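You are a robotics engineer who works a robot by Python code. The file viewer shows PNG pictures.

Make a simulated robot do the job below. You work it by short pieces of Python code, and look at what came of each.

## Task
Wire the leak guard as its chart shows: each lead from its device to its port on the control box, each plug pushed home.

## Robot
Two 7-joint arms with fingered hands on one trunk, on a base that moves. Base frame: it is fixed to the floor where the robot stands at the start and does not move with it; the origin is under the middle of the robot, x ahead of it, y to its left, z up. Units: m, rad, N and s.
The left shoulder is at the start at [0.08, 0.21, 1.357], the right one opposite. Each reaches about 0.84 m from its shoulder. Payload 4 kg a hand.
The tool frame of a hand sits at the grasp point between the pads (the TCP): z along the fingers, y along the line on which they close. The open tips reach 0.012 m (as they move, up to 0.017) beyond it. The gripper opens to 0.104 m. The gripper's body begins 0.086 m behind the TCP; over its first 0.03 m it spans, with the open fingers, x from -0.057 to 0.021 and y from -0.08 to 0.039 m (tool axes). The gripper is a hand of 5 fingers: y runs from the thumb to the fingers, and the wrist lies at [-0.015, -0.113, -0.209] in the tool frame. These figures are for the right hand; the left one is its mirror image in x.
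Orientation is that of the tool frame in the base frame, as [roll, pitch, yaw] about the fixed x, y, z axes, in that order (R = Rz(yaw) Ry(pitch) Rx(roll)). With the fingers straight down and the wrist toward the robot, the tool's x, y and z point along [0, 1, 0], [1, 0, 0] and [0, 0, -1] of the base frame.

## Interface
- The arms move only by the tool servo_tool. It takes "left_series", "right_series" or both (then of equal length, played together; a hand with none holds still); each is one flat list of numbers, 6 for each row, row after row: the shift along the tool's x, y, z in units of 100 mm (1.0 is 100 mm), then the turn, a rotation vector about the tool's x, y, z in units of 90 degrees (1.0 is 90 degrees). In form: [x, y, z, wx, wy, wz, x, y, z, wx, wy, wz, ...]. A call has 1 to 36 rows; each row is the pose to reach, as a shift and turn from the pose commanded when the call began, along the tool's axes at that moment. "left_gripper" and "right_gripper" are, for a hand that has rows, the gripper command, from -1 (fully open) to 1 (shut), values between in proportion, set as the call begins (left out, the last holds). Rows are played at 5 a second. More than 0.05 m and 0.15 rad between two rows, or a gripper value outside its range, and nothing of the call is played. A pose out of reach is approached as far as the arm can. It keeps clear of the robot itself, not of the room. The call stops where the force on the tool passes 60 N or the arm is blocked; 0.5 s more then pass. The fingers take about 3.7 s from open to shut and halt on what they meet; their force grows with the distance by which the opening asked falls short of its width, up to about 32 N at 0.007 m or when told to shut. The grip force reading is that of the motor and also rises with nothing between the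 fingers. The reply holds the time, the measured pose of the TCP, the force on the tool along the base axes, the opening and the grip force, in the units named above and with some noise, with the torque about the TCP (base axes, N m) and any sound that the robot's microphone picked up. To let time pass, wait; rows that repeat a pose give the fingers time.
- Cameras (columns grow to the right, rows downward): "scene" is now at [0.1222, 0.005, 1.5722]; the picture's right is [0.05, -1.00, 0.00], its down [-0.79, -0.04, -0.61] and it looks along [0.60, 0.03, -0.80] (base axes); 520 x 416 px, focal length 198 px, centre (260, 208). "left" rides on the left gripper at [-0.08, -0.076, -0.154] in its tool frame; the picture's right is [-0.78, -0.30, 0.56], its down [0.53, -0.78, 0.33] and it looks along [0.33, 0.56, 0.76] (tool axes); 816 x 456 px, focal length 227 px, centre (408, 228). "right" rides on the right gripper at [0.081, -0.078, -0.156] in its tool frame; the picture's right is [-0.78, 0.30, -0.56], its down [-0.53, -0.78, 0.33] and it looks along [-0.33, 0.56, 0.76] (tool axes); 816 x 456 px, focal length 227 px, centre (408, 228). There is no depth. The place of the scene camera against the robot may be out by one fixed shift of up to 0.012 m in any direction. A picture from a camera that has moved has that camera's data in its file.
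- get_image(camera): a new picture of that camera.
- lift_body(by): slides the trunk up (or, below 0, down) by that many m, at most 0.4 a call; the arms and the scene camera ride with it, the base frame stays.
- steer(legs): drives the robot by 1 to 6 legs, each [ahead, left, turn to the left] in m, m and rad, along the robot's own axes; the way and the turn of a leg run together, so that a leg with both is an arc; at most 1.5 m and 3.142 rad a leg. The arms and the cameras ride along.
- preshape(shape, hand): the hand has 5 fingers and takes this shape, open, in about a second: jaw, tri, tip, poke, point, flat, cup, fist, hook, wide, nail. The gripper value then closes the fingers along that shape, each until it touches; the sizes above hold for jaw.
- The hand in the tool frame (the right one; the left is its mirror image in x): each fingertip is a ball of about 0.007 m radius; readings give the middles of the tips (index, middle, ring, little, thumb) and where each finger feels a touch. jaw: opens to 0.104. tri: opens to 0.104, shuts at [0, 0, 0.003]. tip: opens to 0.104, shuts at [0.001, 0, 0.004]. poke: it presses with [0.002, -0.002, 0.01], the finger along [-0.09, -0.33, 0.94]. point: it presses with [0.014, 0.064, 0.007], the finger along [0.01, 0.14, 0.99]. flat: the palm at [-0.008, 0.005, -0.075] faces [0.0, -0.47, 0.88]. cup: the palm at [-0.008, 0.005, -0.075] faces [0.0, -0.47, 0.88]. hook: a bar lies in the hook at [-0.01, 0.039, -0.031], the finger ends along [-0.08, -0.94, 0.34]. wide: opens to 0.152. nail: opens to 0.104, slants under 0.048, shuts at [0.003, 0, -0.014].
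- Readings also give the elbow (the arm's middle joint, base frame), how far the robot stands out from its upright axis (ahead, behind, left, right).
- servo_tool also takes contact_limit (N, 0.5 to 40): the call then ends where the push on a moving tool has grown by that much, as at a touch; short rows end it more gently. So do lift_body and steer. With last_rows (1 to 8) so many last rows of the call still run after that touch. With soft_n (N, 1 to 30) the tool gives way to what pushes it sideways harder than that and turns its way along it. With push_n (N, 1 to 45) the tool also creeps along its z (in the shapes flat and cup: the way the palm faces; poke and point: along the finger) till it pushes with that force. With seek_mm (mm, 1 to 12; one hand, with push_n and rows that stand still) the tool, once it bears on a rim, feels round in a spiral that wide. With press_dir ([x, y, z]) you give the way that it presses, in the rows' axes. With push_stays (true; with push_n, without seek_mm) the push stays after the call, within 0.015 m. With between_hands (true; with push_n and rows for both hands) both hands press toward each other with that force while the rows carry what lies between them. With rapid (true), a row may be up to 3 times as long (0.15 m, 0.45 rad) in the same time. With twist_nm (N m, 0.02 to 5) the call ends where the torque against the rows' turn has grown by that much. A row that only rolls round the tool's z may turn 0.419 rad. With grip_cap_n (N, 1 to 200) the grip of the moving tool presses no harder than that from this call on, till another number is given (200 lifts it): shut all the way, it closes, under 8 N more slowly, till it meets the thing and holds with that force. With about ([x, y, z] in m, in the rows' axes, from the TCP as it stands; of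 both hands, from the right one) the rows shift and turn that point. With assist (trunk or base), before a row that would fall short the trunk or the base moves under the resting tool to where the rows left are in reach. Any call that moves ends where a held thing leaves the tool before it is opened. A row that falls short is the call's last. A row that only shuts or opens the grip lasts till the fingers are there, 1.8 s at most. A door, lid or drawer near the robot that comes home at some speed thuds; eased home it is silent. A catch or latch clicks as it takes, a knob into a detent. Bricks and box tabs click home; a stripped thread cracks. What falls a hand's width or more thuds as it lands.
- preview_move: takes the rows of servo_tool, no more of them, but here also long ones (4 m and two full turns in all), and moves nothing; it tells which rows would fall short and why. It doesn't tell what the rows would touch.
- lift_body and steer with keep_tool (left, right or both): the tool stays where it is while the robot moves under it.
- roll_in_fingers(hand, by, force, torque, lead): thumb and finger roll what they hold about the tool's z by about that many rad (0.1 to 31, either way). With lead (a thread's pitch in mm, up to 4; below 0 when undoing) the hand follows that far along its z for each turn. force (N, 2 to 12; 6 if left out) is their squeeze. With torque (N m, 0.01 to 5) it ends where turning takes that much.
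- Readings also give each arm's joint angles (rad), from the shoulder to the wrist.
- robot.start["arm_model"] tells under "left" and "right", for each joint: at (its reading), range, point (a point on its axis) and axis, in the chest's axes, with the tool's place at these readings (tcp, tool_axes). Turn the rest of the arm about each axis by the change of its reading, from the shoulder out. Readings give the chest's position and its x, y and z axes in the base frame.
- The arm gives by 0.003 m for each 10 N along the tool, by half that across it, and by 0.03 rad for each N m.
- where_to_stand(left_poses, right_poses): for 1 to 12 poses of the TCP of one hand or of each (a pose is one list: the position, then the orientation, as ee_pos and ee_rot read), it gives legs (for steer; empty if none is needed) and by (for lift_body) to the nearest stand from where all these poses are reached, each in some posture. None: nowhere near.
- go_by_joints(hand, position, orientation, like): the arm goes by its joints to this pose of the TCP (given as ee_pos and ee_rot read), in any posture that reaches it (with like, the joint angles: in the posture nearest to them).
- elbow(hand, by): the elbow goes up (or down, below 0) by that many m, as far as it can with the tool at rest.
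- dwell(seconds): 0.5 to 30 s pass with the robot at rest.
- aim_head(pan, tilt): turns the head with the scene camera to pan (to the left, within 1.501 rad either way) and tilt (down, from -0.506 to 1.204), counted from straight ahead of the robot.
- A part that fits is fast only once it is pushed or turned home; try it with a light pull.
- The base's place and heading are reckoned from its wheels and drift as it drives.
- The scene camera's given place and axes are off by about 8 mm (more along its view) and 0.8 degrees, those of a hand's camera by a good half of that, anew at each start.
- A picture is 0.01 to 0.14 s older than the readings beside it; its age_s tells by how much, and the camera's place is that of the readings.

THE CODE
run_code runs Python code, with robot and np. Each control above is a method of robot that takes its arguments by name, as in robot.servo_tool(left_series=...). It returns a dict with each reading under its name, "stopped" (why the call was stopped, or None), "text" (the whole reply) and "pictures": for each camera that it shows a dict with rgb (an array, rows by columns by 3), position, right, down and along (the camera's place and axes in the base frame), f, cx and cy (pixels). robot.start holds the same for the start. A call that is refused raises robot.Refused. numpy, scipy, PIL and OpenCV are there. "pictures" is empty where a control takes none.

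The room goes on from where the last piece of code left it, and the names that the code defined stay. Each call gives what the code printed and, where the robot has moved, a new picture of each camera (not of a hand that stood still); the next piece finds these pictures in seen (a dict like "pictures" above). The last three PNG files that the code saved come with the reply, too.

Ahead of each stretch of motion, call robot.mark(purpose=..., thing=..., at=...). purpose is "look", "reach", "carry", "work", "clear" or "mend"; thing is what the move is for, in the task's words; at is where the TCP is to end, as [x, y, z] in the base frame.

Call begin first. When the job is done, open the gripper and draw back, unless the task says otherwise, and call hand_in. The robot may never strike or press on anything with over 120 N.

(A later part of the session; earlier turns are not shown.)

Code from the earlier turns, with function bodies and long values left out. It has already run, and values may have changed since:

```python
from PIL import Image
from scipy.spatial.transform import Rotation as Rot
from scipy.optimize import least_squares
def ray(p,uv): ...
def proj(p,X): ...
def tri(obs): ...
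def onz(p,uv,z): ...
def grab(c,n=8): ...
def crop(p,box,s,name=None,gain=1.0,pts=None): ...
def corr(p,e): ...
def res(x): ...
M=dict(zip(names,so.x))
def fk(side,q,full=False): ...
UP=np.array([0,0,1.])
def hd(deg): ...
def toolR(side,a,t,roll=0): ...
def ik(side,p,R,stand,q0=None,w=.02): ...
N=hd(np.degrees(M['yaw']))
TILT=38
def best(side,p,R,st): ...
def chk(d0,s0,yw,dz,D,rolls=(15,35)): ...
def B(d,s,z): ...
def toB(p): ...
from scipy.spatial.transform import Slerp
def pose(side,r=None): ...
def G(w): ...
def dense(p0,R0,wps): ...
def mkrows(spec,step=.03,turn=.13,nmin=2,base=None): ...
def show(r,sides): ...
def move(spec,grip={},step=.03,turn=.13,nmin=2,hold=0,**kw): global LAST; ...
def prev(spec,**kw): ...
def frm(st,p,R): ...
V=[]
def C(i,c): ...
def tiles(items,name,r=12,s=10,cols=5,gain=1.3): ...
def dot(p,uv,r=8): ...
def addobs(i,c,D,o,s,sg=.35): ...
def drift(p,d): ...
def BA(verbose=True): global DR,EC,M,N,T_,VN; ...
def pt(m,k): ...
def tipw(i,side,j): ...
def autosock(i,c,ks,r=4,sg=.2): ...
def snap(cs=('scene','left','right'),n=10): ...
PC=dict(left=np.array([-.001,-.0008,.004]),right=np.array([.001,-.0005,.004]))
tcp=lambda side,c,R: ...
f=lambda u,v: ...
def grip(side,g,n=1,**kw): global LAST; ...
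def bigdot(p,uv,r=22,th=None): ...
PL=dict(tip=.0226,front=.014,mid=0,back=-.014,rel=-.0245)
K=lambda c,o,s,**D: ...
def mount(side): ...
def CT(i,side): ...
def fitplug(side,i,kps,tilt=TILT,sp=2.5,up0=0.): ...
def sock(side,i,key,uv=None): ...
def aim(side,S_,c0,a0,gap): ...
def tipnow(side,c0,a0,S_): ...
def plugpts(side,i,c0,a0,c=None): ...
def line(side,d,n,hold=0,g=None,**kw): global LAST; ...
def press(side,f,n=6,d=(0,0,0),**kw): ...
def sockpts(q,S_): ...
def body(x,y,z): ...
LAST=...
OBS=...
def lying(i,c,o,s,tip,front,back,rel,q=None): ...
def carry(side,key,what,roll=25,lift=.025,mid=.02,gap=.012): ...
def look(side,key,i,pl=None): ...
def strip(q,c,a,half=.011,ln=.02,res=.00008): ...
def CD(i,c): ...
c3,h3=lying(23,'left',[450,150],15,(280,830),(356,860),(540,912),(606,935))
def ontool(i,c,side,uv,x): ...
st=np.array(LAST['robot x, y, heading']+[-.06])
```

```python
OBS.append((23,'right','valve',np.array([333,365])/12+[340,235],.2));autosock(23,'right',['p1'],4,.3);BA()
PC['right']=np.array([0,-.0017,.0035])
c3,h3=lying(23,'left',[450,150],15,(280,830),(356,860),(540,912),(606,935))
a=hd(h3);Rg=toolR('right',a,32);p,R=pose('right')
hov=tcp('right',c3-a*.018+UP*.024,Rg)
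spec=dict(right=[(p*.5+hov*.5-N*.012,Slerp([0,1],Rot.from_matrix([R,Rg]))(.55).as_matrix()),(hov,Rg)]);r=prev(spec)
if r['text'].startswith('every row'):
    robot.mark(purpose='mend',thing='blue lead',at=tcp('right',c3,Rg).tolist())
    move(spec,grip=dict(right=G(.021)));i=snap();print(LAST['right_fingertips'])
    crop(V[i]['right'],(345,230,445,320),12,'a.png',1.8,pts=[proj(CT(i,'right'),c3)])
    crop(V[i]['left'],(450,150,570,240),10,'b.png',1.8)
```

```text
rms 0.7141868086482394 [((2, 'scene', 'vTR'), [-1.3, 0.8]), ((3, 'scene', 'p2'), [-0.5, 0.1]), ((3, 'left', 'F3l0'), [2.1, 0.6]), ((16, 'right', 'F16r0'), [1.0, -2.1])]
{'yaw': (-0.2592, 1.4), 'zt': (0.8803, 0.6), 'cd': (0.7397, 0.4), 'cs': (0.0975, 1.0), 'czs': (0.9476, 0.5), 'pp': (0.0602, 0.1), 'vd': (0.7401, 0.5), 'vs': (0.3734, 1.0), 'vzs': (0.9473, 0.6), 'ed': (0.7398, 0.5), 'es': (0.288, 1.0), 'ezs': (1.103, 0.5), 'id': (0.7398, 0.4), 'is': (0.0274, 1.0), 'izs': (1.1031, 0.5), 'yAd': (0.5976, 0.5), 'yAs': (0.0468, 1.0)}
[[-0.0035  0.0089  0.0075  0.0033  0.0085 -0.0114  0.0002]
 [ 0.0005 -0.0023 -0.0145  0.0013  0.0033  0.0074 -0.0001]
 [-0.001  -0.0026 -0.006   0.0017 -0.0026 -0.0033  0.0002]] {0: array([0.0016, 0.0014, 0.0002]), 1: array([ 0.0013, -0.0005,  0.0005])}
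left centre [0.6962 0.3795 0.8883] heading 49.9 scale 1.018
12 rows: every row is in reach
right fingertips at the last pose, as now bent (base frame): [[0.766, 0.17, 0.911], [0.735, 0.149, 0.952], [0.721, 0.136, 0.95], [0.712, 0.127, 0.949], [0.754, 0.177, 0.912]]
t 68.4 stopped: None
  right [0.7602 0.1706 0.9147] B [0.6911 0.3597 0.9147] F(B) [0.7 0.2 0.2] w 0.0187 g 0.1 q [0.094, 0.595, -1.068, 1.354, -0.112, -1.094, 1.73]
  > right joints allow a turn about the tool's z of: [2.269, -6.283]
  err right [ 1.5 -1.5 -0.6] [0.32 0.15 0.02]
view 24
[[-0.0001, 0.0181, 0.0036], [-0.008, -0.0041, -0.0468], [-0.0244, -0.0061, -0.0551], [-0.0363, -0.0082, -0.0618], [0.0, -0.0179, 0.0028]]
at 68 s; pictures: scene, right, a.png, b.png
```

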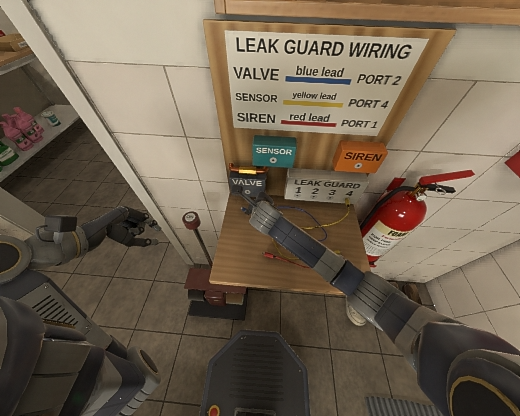

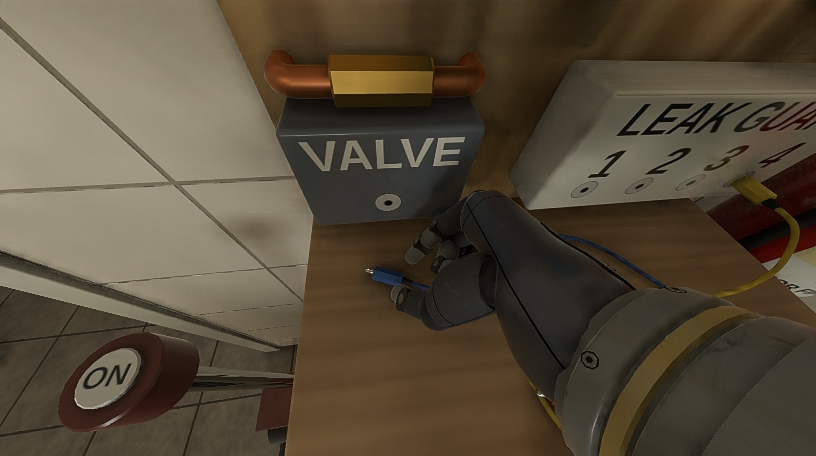

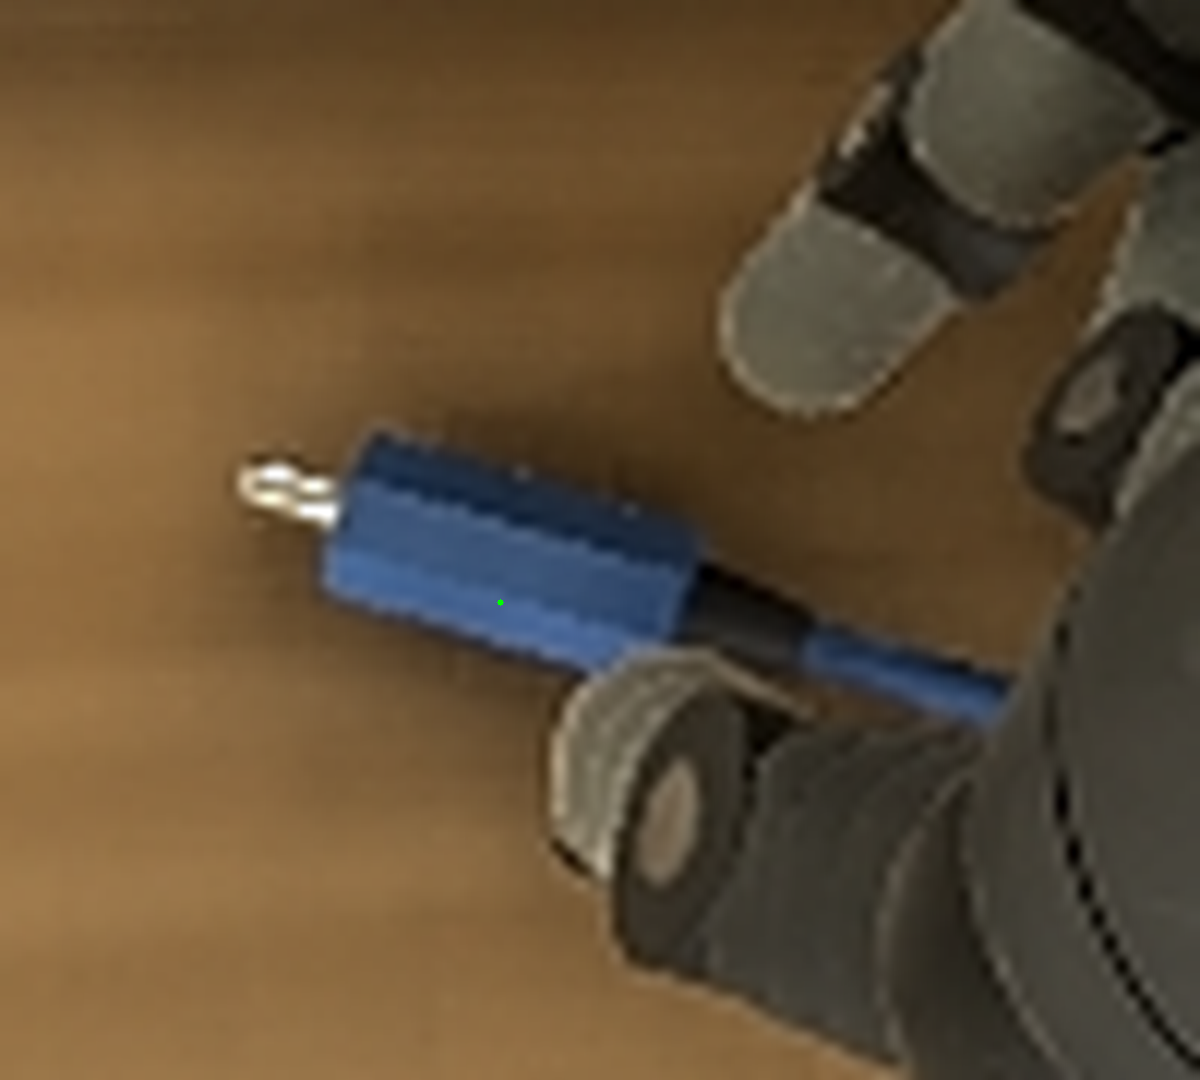

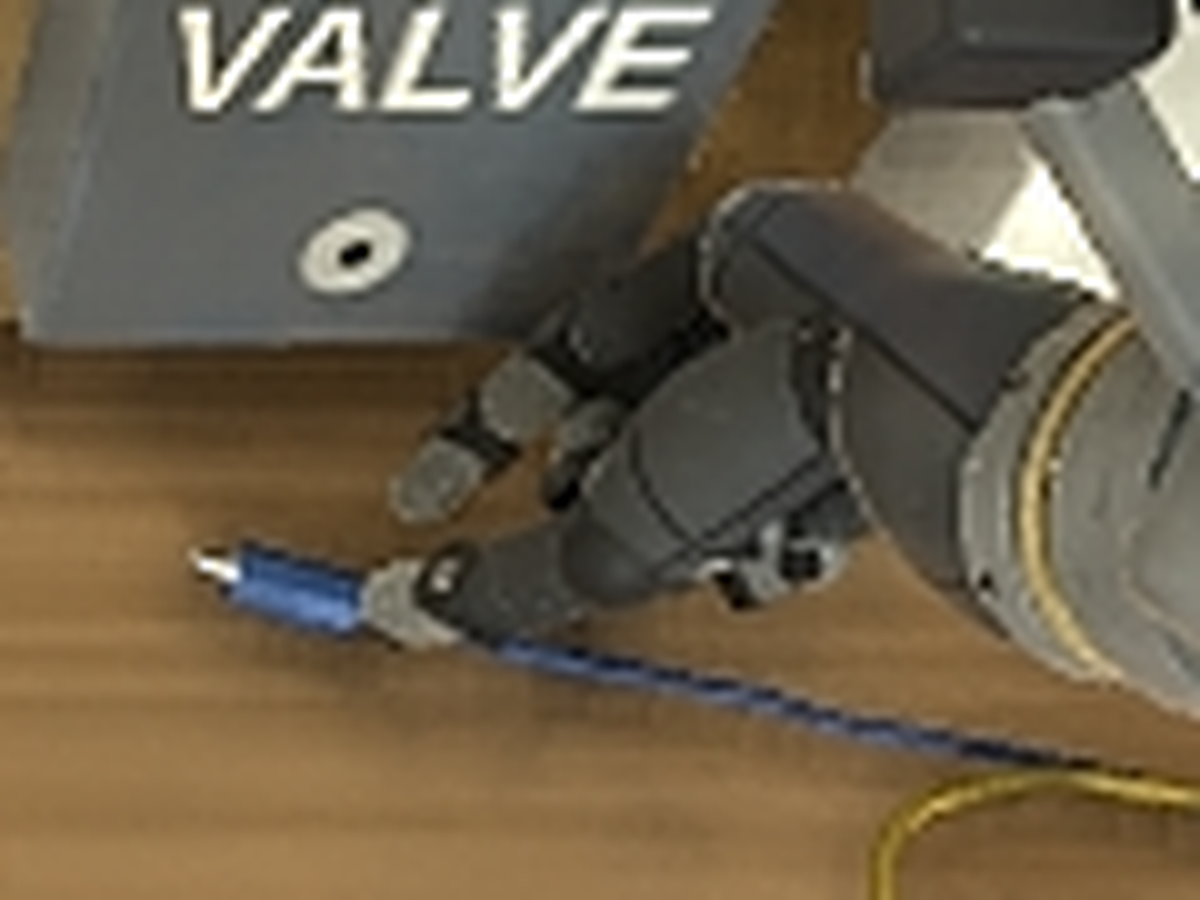

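```python
for nm,q in [('C',C(24,'right')),('CT',CT(24,'right'))]:
    print(nm,toB(q['position']),proj(q,pt(M,'valve')),dot(V[24]['right'],(388,202.5),2))
    lying(24,'right',[345,230],12,(232,478),(342,505),(680,597),(808,643),q)
q=C(24,'left');print(proj(q,pt(M,'valve')),dot(V[24]['left'],(485.4,175.3),2))
lying(24,'left',[450,150],15,(280,830),(356,860),(540,912),(606,935))
print(toB(tri([(C(24,'left'),np.array([356,860])/15+[450,150]),(C(24,'right'),np.array([342,505])/12+[345,230])])[0]))
g=robot.preview_move(right_series=[0.]*6);print(g.keys(),g['text'])
```

```text
C [0.6138 0.383  1.096 ] [389.3581 203.406 ] [388.3397 203.0718]
right centre [0.6991 0.3795 0.8883] heading 52.3 scale 1.024
CT [0.615  0.382  1.0959] [388.1946 204.3748] [388.3397 203.0718]
right centre [0.7002 0.3785 0.8883] heading 52.2 scale 1.024
[485.2813 174.7335] [485.5366 175.4544]
left centre [0.6962 0.3792 0.8883] heading 49.9 scale 1.018
[0.7034 0.3913 0.8876]
dict_keys(['stopped', 'text', 'every row is in reach', 'right fingertips at the last pose, as now bent (base frame)', 'pictures']) every row is in reach
right fingertips at the last pose, as now bent (base frame): [[0.774, 0.161, 0.911], [0.736, 0.149, 0.95], [0.721, 0.137, 0.948], [0.712, 0.128, 0.948], [0.746, 0.184, 0.912]]
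at 68 s; pictures: scene
```

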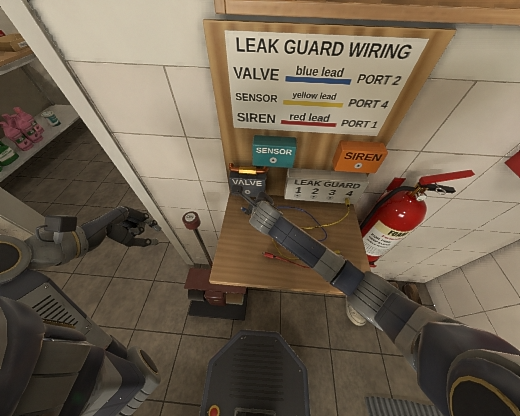

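```python
ZP=.887
def hz(t): t=np.radians(abs(t));return .880+.005*np.sin(t)+.0075*np.cos(t)
g=B(.6995,.3785,hz(38)+.0005);a=hd(48);Rg=toolR('right',a,38)
move(dict(right=[(tcp('right',g-a*.004+UP*.012,Rg),Rg),(tcp('right',g,Rg),Rg)]),step=.006,contact_limit=3)
def pinch(side): p,R=pose(side);return p+R@PC[side]
print('pinch centre',toB(pinch('right')))
if np.linalg.norm(pinch('right')-g)<.004: grip('right',1,n=2,grip_cap_n=4)
i=snap();crop(V[i]['right'],(360,230,450,310),12,'a.png',1.8)
crop(V[i]['left'],(450,170,540,240),13,'b.png',1.8)
```

```text
t 70.4 stopped: None
  right [0.772  0.1846 0.8923] B [0.6989 0.3763 0.8923] F(B) [ 1.1 -1.3  0.4] w 0.0186 g 0.1 q [0.042, 0.557, -1.045, 1.248, -0.229, -0.942, 1.894]
  > right_touch: [-, -, -, -, [-0.0052, -0.0202, 0.0125]]
  > right joints allow a turn about the tool's z of: [2.269, -6.283]
  err right [-1.   0.8  0.1] [-0.05 -0.12 -0.13]
pinch centre [0.6984 0.379  0.8895]
t 71.7 stopped: None
  right [0.7718 0.1843 0.8923] B [0.6988 0.376  0.8923] F(B) [0.3 0.4 0.4] w 0.0098 g 3.7 q [0.044, 0.557, -1.045, 1.25, -0.229, -0.944, 1.892]
  > left_mean force: [0.06, -0.07, 0.11]
  > right_mean force: [-0.11, -0.25, 0.6]
  > right_touch: [[0.0004, 0.0056, 0.0054], -, -, -, [-0.0012, -0.0079, 0.005]]
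  > right joints allow a turn about the tool's z of: [2.269, -6.283]
[[0.001, 0.0112, 0.0039], [-0.0077, -0.0044, -0.0529], [-0.0254, -0.0082, -0.0597], [-0.0358, -0.0067, -0.0666], [0.0, -0.0128, 0.0027]]
view 25
at 72 s; pictures: scene, right, a.png, b.png
```

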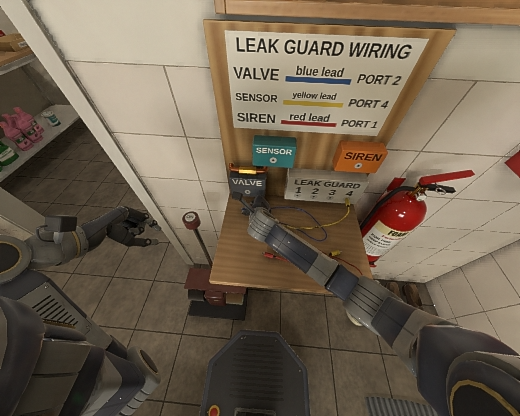

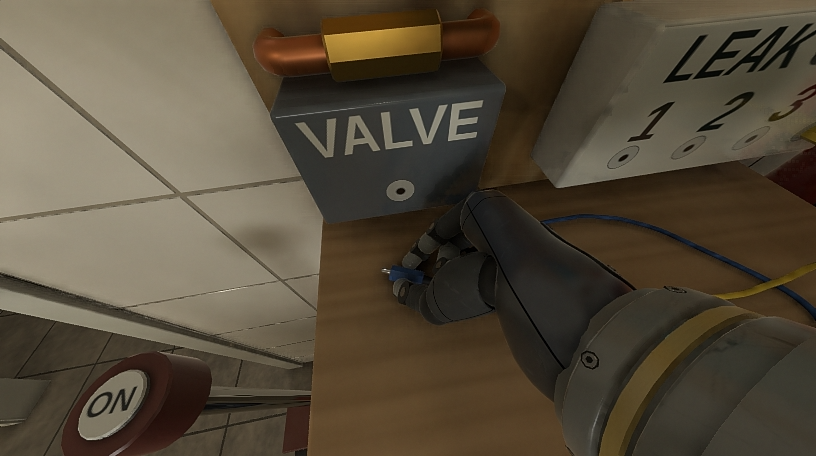

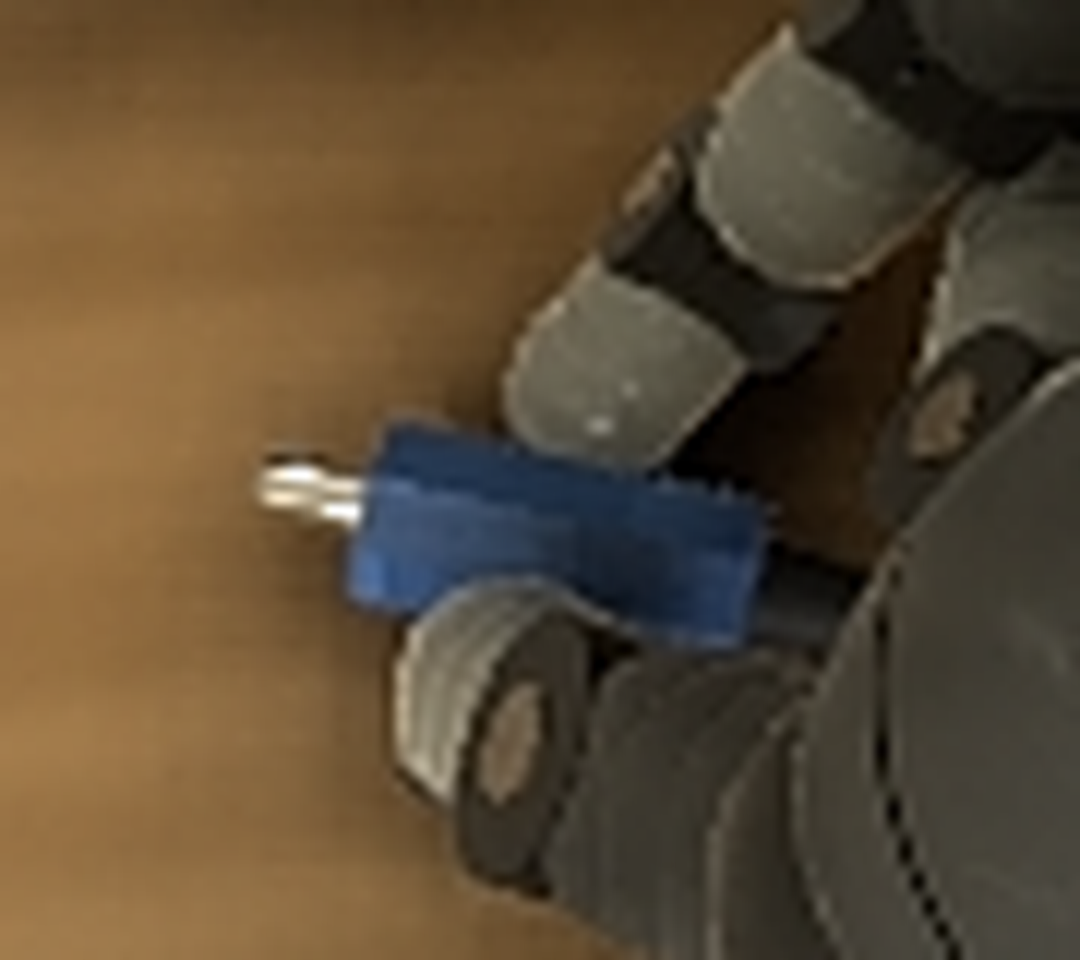

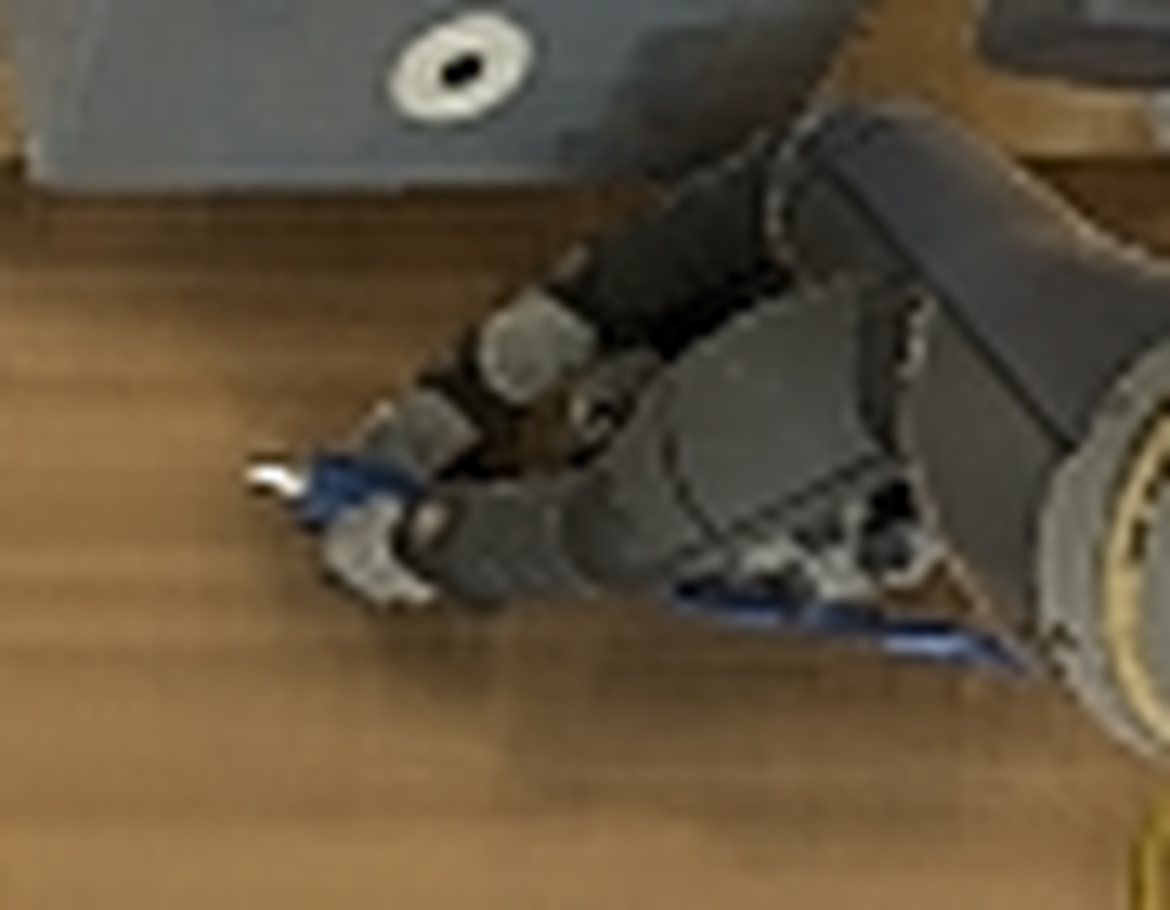

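```python
g=pinch('right');wp=[]
for t,dd,dz in [(33,.008,.001),(20,.014,.0007),(10,.015,.0003),(1,.015,0)]:
    Rg=toolR('right',a,t);c=g-N*dd;c[2]=hz(t)+dz;wp.append((tcp('right',c,Rg),Rg))
move(dict(right=wp),turn=.1,step=.006);print(toB(pinch('right')))
p,R=pose('right');line('right',np.zeros(3),1,hold=4,push_n=6,press_dir=(R.T@-UP).tolist());print(LAST['right_fingertips'],toB(pinch('right')))
i=snap();crop(V[i]['right'],(360,230,450,310),12,'a.png',1.8)
crop(V[i]['left'],(450,170,540,240),13,'b.png',1.8)
```

```text
t 73.8 stopped: None
  right [0.7596 0.1899 0.8936] B [0.6856 0.3782 0.8936] F(B) [-0.3  0.4  2.8] w 0.0092 g 3.5 q [-0.36, 0.937, -0.991, 0.831, 0.093, -1.48, 1.585]
  > right_touch: [[0.0018, 0.0058, 0.0044], -, -, -, [0.0007, -0.0075, 0.0047]]
  > right joints allow a turn about the tool's z of: [0.524, -2.443]
  err right [0.9 0.2 2.5] [-0.51  0.5   0.01]
[0.684  0.379  0.8901]
t 75.0 stopped: None
  right [0.7598 0.1902 0.8934] B [0.6857 0.3786 0.8934] F(B) [-0.5 -0.1  6.2] w 0.0096 g 4.0 q [-0.363, 0.939, -0.99, 0.824, 0.093, -1.477, 1.585]
  > left_mean force: [0.09, -0.18, 0.0]
  > right_mean force: [0.5, -0.15, 5.34]
  > right_touch: [[0.0007, 0.0065, 0.004], -, -, -, [0.0001, -0.0095, 0.006]]
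  > right joints allow a turn about the tool's z of: [0.524, -2.443]
  moment [0.   0.   0.01]
[[0.001, 0.0112, 0.0039], [-0.0083, -0.004, -0.0552], [-0.0252, -0.0059, -0.0625], [-0.0369, -0.0056, -0.0683], [0.0, -0.0128, 0.0027]] [0.6842 0.3794 0.8899]
view 26
at 75 s; pictures: scene, right, a.png, b.png
```

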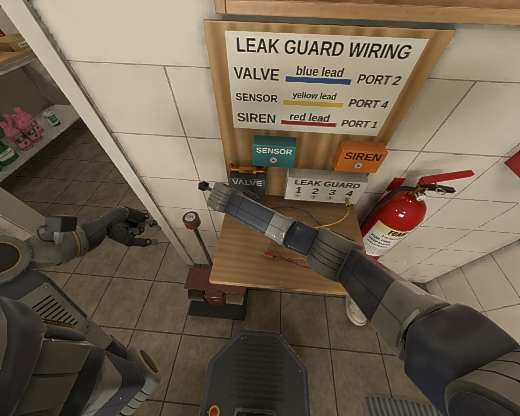

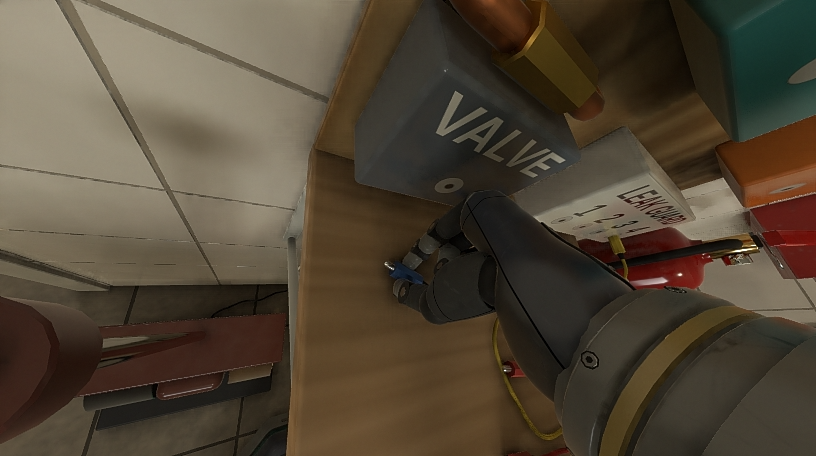

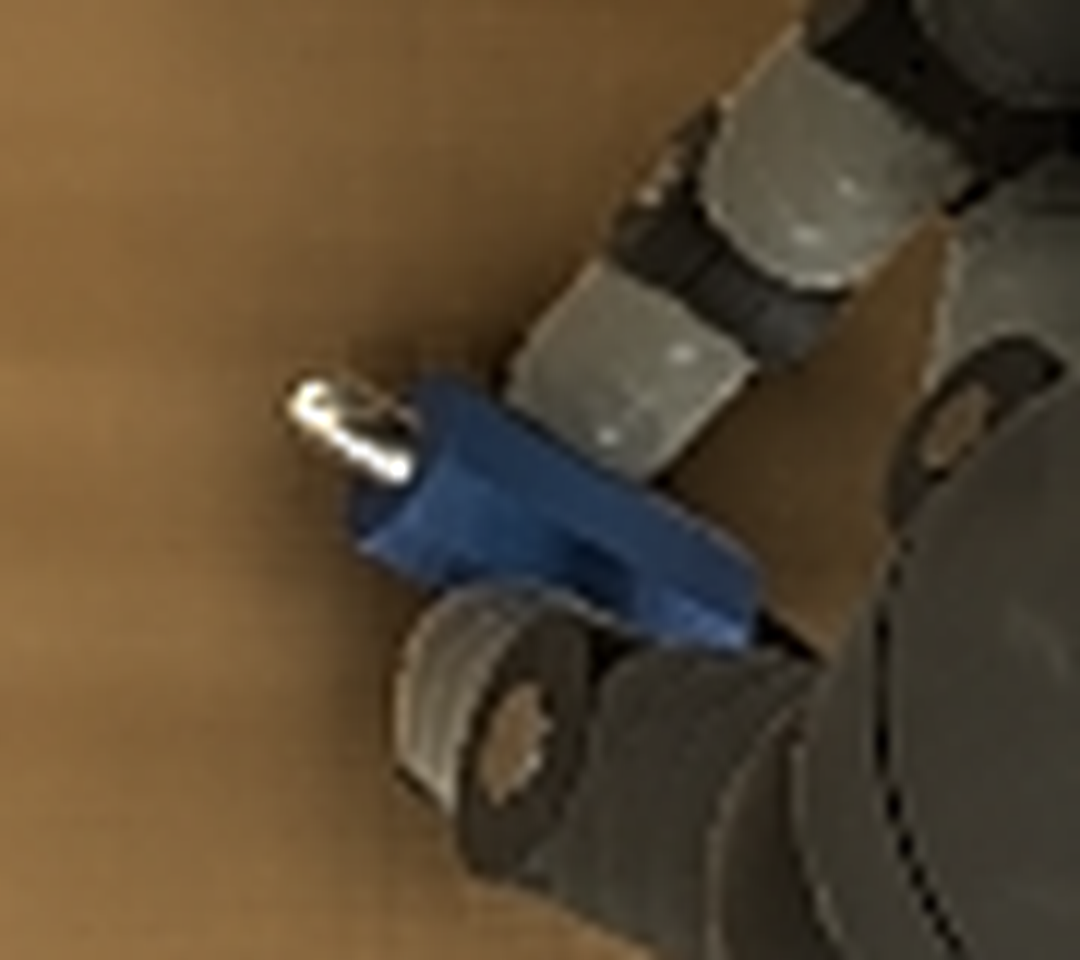

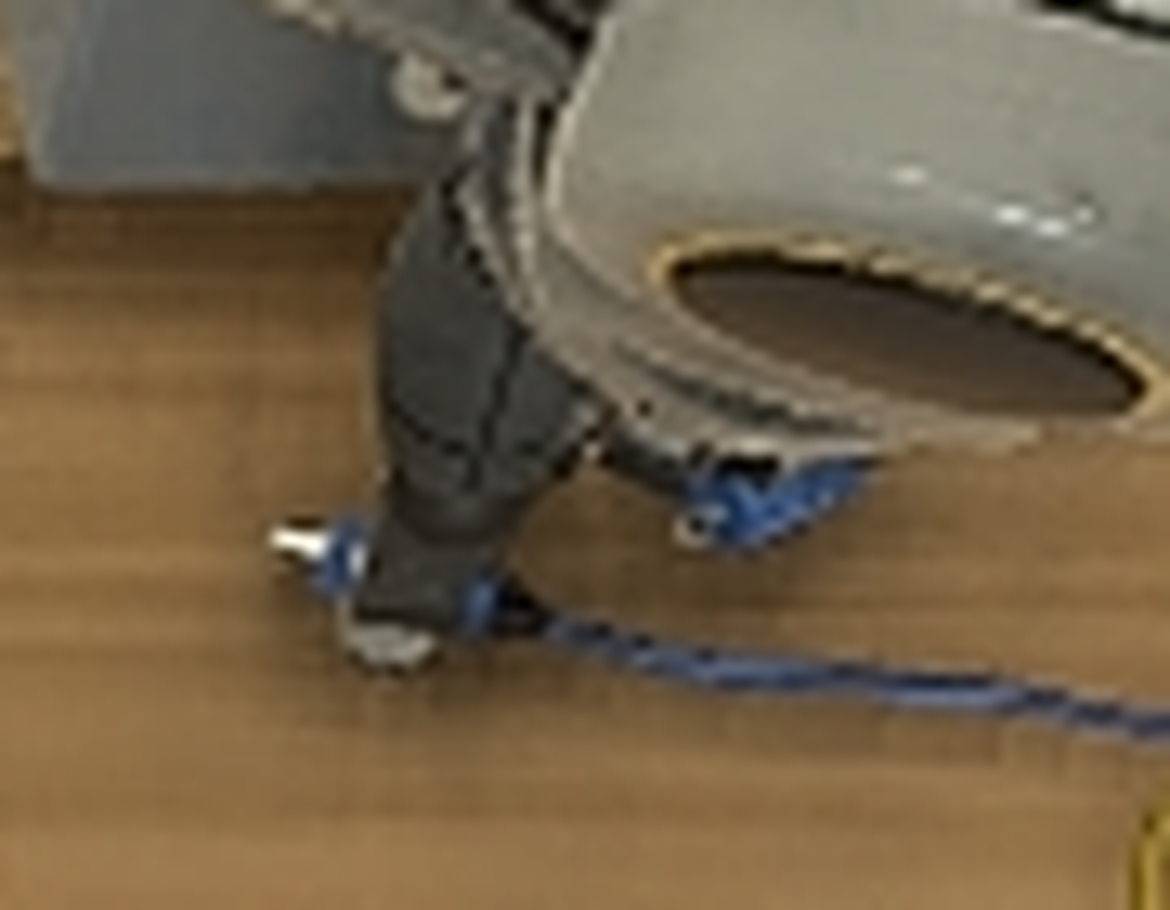

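```python
p,R=pose('right');line('right',np.zeros(3),1,hold=5,g=G(.019),push_n=3,press_dir=(R.T@-UP).tolist());print(LAST['right_fingertips'],toB(pinch('right')))
i=snap();crop(V[i]['right'],(360,230,450,310),12,'a.png',1.8)
p,R=pose('right');print(R.T@UP)
```

```text
t 77.3 stopped: None
  right [0.7594 0.1895 0.8909] B [0.6855 0.3778 0.8909] F(B) [-0.8  0.8  1.5] w 0.0189 g 1.6 q [-0.358, 0.934, -0.99, 0.833, 0.091, -1.478, 1.587]
  > left_mean force: [0.13, -0.27, -0.24]
  > right_mean force: [-0.04, 0.19, 1.36]
  > right_touch: [-, -, -, -, [0.0029, -0.0132, 0.0092]]
  > right joints allow a turn about the tool's z of: [0.524, -2.443]
  moment [0.029  0.0077 0.01  ]
[[0.0009, 0.0133, 0.0029], [-0.0092, -0.0034, -0.0527], [-0.0247, -0.006, -0.0605], [-0.0362, -0.0069, -0.0659], [0.0002, -0.0137, 0.0021]] [0.684  0.3786 0.8874]
view 27
[ 0.008  -0.0006 -1.    ]
at 77 s; pictures: scene, right, a.png
```

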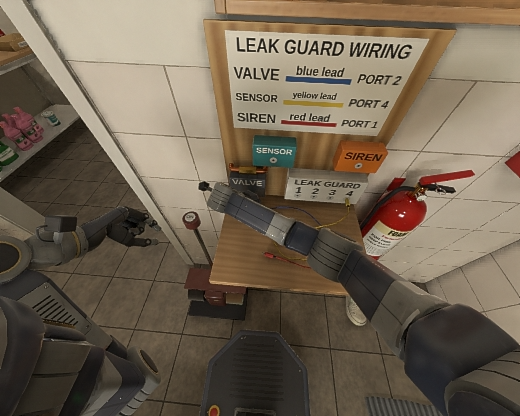

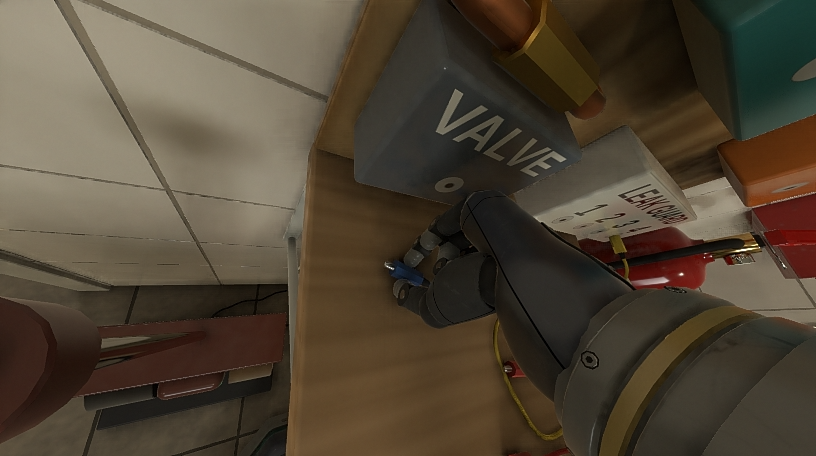

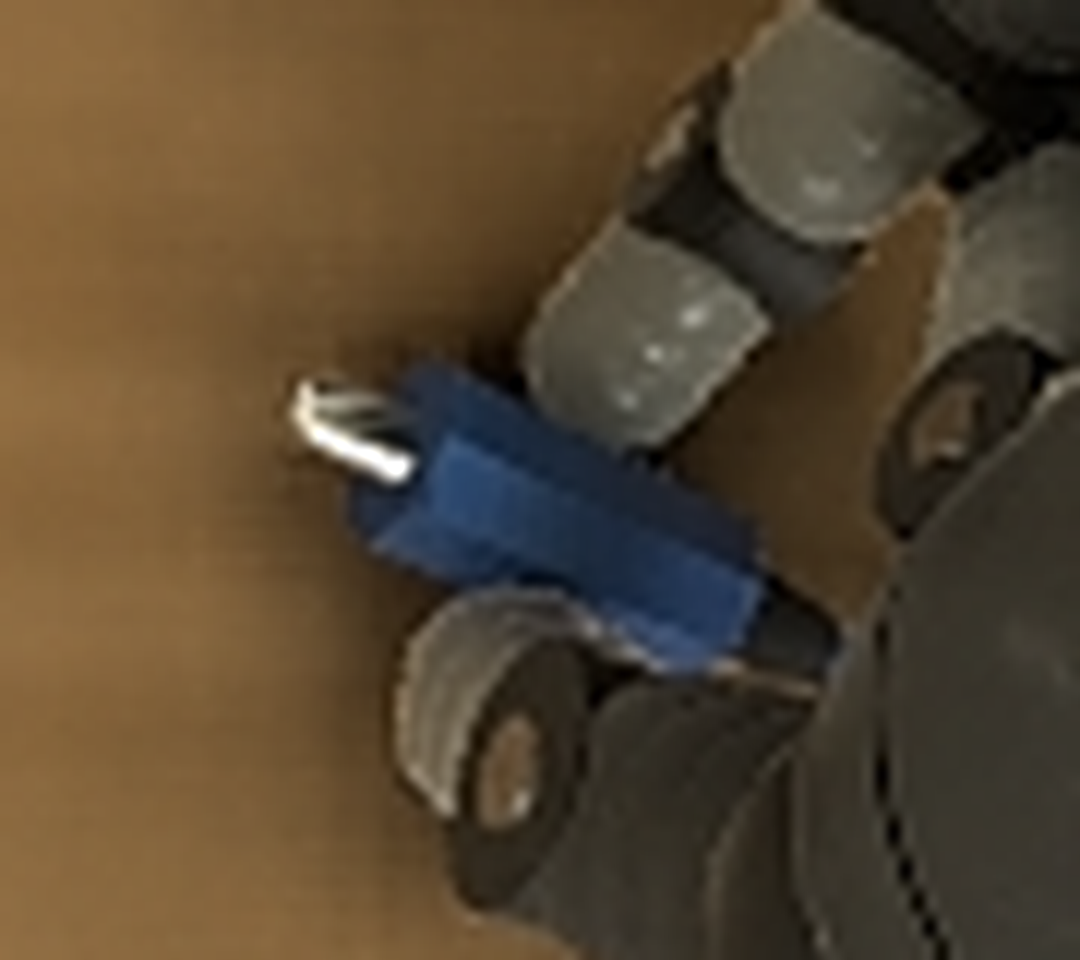

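```python
grip('right',1,n=2,grip_cap_n=14);i1=snap()
def rock(side,a,t1=42,dz=.0003):
    g=pinch(side);z0=g[2];wp=[]
    for t in (10,20,31,t1):
        Rg=toolR(side,a,t);c=g.copy();c[2]=z0+(hz(t)-hz(0))*1.3+dz;wp.append((tcp(side,c,Rg),Rg))
    move({side:wp},turn=.1,step=.006);print(toB(pinch(side)),LAST[side+'_fingertips'])
rock('right',a,43);i=snap()
Image.fromarray(np.vstack([np.array(crop(V[k]['right'],(370,250,440,295),15,None,1.8)) for k in (i1,i)])).save('a.png')
crop(V[i]['left'],(450,170,540,240),13,'b.png',1.8)
```

```text
t 78.5 stopped: None
  right [0.7594 0.1894 0.8909] B [0.6855 0.3777 0.8909] F(B) [-0.3  0.  -0.8] w 0.0154 g 13.8 q [-0.358, 0.934, -0.99, 0.833, 0.091, -1.478, 1.587]
  > left_mean force: [-0.02, 0.1, -0.1]
  > right_mean force: [-0.2, 0.19, 0.47]
  > right_touch: [[0.0014, 0.0073, 0.0038], -, -, -, [0.0006, -0.0056, 0.0022]]
  > right joints allow a turn about the tool's z of: [0.524, -2.443]
[[0.0017, 0.0111, 0.0032], [-0.0074, -0.004, -0.0578], [-0.0242, -0.0048, -0.0637], [-0.0361, -0.0058, -0.0692], [0.0011, -0.0108, 0.0028]]
view 28
t 81.0 stopped: None
  right [0.7581 0.189  0.8941] B [0.6843 0.377  0.8941] F(B) [-0.4 -0.1  2.7] w 0.0154 g 14.6 q [0.117, 0.461, -1.066, 1.318, -0.314, -0.855, 1.937]
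  > right_touch: [[0.0006, 0.0075, 0.0021], -, -, -, [0.0009, -0.0064, 0.0027]]
  > right joints allow a turn about the tool's z of: [2.269, -6.283]
  err right [0.3 1.4 2. ] [ 0.12 -0.08  0.15]
[0.6839 0.3799 0.8915] [[0.0017, 0.0111, 0.0032], [-0.0076, -0.0031, -0.058], [-0.0255, -0.0056, -0.0647], [-0.0368, -0.0052, -0.07], [0.0011, -0.0108, 0.0028]]
view 29
at 82 s; pictures: scene, right, a.png, b.png
```

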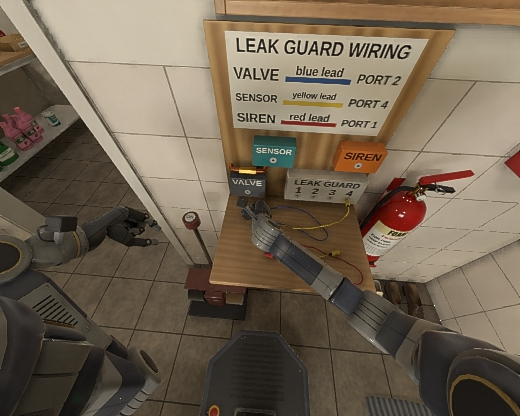

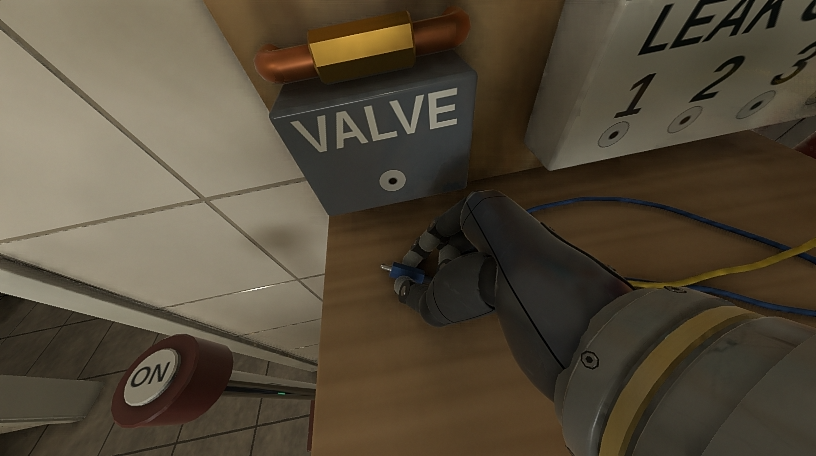

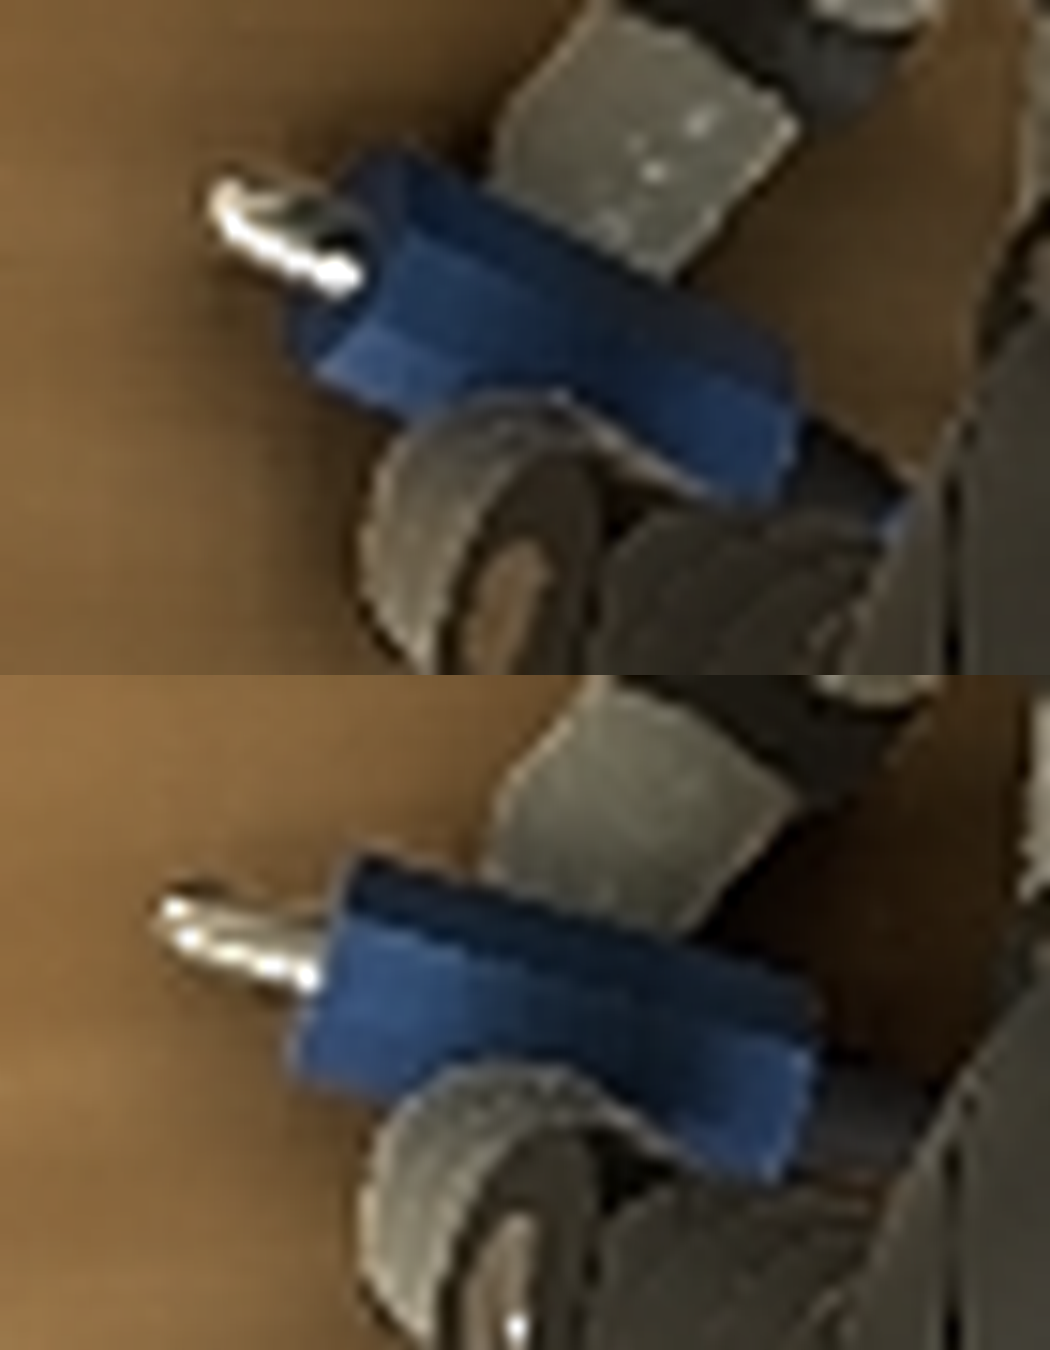

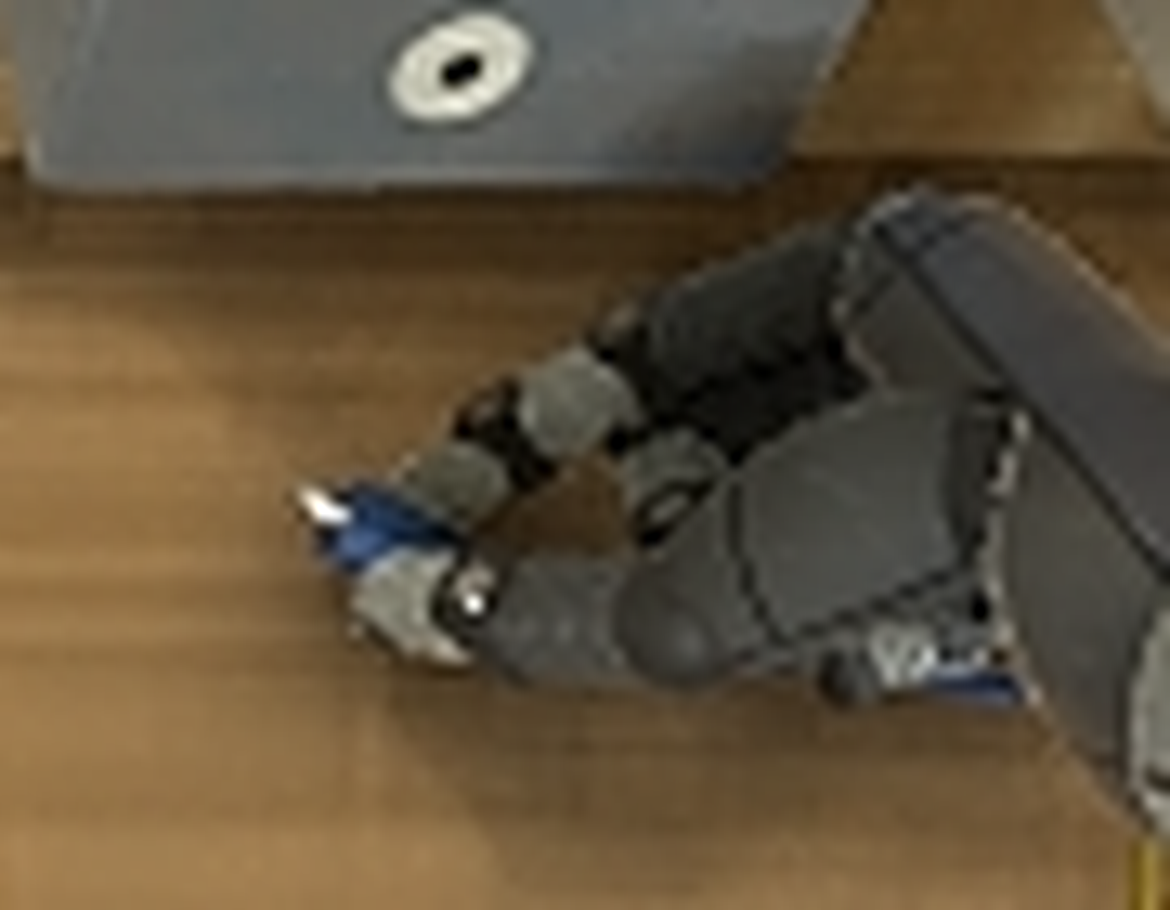

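```python
def anchored(i,c,key,uv=None):
    q=C(i,c);X=pt(M,key);pr=proj(q,X)
    if uv is None: uv=dot(V[i][c],pr,2)
    q=dict(q);q['cx']=q['cx']+uv[0]-pr[0];q['cy']=q['cy']+uv[1]-pr[1];return q
def fitplug(side,i,kps,tilt=TILT,sp=2.5,up0=0.,qo=None):
    p,R=pose(side,V[i]['r']);t=np.radians(tilt);sx=1 if side=='right' else -1
    a0=np.array([sx*np.cos(t),0,np.sin(t)]);u0=np.array([sx*np.sin(t),0,-np.cos(t)]);y0=np.array([0,1.,0])
    def mod(x):
        a=a0+np.tan(np.radians(x[3]))*y0+np.tan(np.radians(x[4]))*u0;return PC[side]+(x[0]*a0+x[1]*y0+x[2]*u0)/1000,a/np.linalg.norm(a)
    Q={c:CT(i,c) if c==side else (qo or C(i,c)) for c in {k[0] for k in kps}}
    def f(x):
        c0,a=mod(x);return np.concatenate([(proj(Q[c],p+R@(c0+a*PL[k]))-uv)/(.3 if c==side else .5) for c,k,uv in kps]+[(x-[0,0,up0,0,0])/[5,1.5,.9,5,sp]])
    s=least_squares(f,np.zeros(5));sd=np.sqrt(np.diag(np.linalg.inv(s.jac.T@s.jac)))
    print('plug along,side,up mm; yaw,pitch deg',np.round(s.x,1),'+-',np.round(sd,1),'rel tilt',round(tilt-s.x[4],1),'res',np.round(s.fun[:-5],1))
    c0,a=mod(s.x);print('  centre',toB(p+R@c0),'dir',toB(R@a));return c0,a
PL['tip']=.0232
fitplug('right',28,K('right',[370,250],15,tip=(212,187),front=(352,265),rel=(905,505)),tilt=0.5,sp=.5)
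c0,a0=fitplug('right',29,K('right',[370,250],15,tip=(155,910-675),front=(318,958-675),back=(800,1098-675))+K('left',[450,170],13,tip=(296,490),front=(348,520)),tilt=33,sp=8,qo=anchored(29,'left','valve'))
```

```text
plug along,side,up mm; yaw,pitch deg [ 0.5  0.3  1.5 -5.9 -0.8] +- [0.4 0.4 0.8 0.5 0.4] rel tilt 1.3 res [ 0.8  1.6  1.  -1.4 -2.3  0. ]
  centre [0.6844 0.3788 0.8889] dir [ 0.3616  0.9322 -0.0138]
plug along,side,up mm; yaw,pitch deg [-0.1 -0.1  2.  -4.3  7.2] +- [0.2 0.3 0.7 1.6 3.4] rel tilt 25.8 res [ 2.2  0.8  0.4  0.2 -2.  -0.3 -0.9 -0.5 -1.5 -1.1]
  centre [0.6836 0.3795 0.8935] dir [0.3664 0.8815 0.2979]
at 82 s; pictures: none, as the robot has not moved
```

```python
print(LAST['right_moment']);PL['tip']=.0238
p,R=pose('right');line('right',np.zeros(3),1,hold=4,push_n=6,press_dir=(R.T@-UP).tolist());print(LAST['right_fingertips'],toB(pinch('right')))
i=snap()
Image.fromarray(np.vstack([np.array(crop(V[k]['right'],(370,250,440,295),15,None,1.8)) for k in (29,i)])).save('a.png')
crop(V[i]['left'],(450,170,540,240),13,'b.png',1.8)
```

```text
[-0.04, 0.0, 0.02]
t 83.0 stopped: None
  right [0.7578 0.1879 0.8924] B [0.6843 0.3759 0.8924] F(B) [0.3 1.2 5.3] w 0.0155 g 14.1 q [0.115, 0.459, -1.066, 1.311, -0.319, -0.846, 1.943]
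  > left_mean force: [-0.25, 0.05, 0.07]
  > right_mean force: [0.72, 0.42, 4.08]
  > right_touch: [[0.0009, 0.0064, 0.0037], -, -, -, [0.0005, -0.006, 0.0027]]
  > right joints allow a turn about the tool's z of: [2.269, -6.283]
  moment [-0.0361 -0.0199  0.    ]
[[0.0017, 0.0111, 0.0032], [-0.0076, -0.0031, -0.058], [-0.0255, -0.0056, -0.0647], [-0.0368, -0.0052, -0.07], [0.0011, -0.0108, 0.0028]] [0.6839 0.3788 0.8899]
view 30
at 84 s; pictures: scene, a.png, b.png
```

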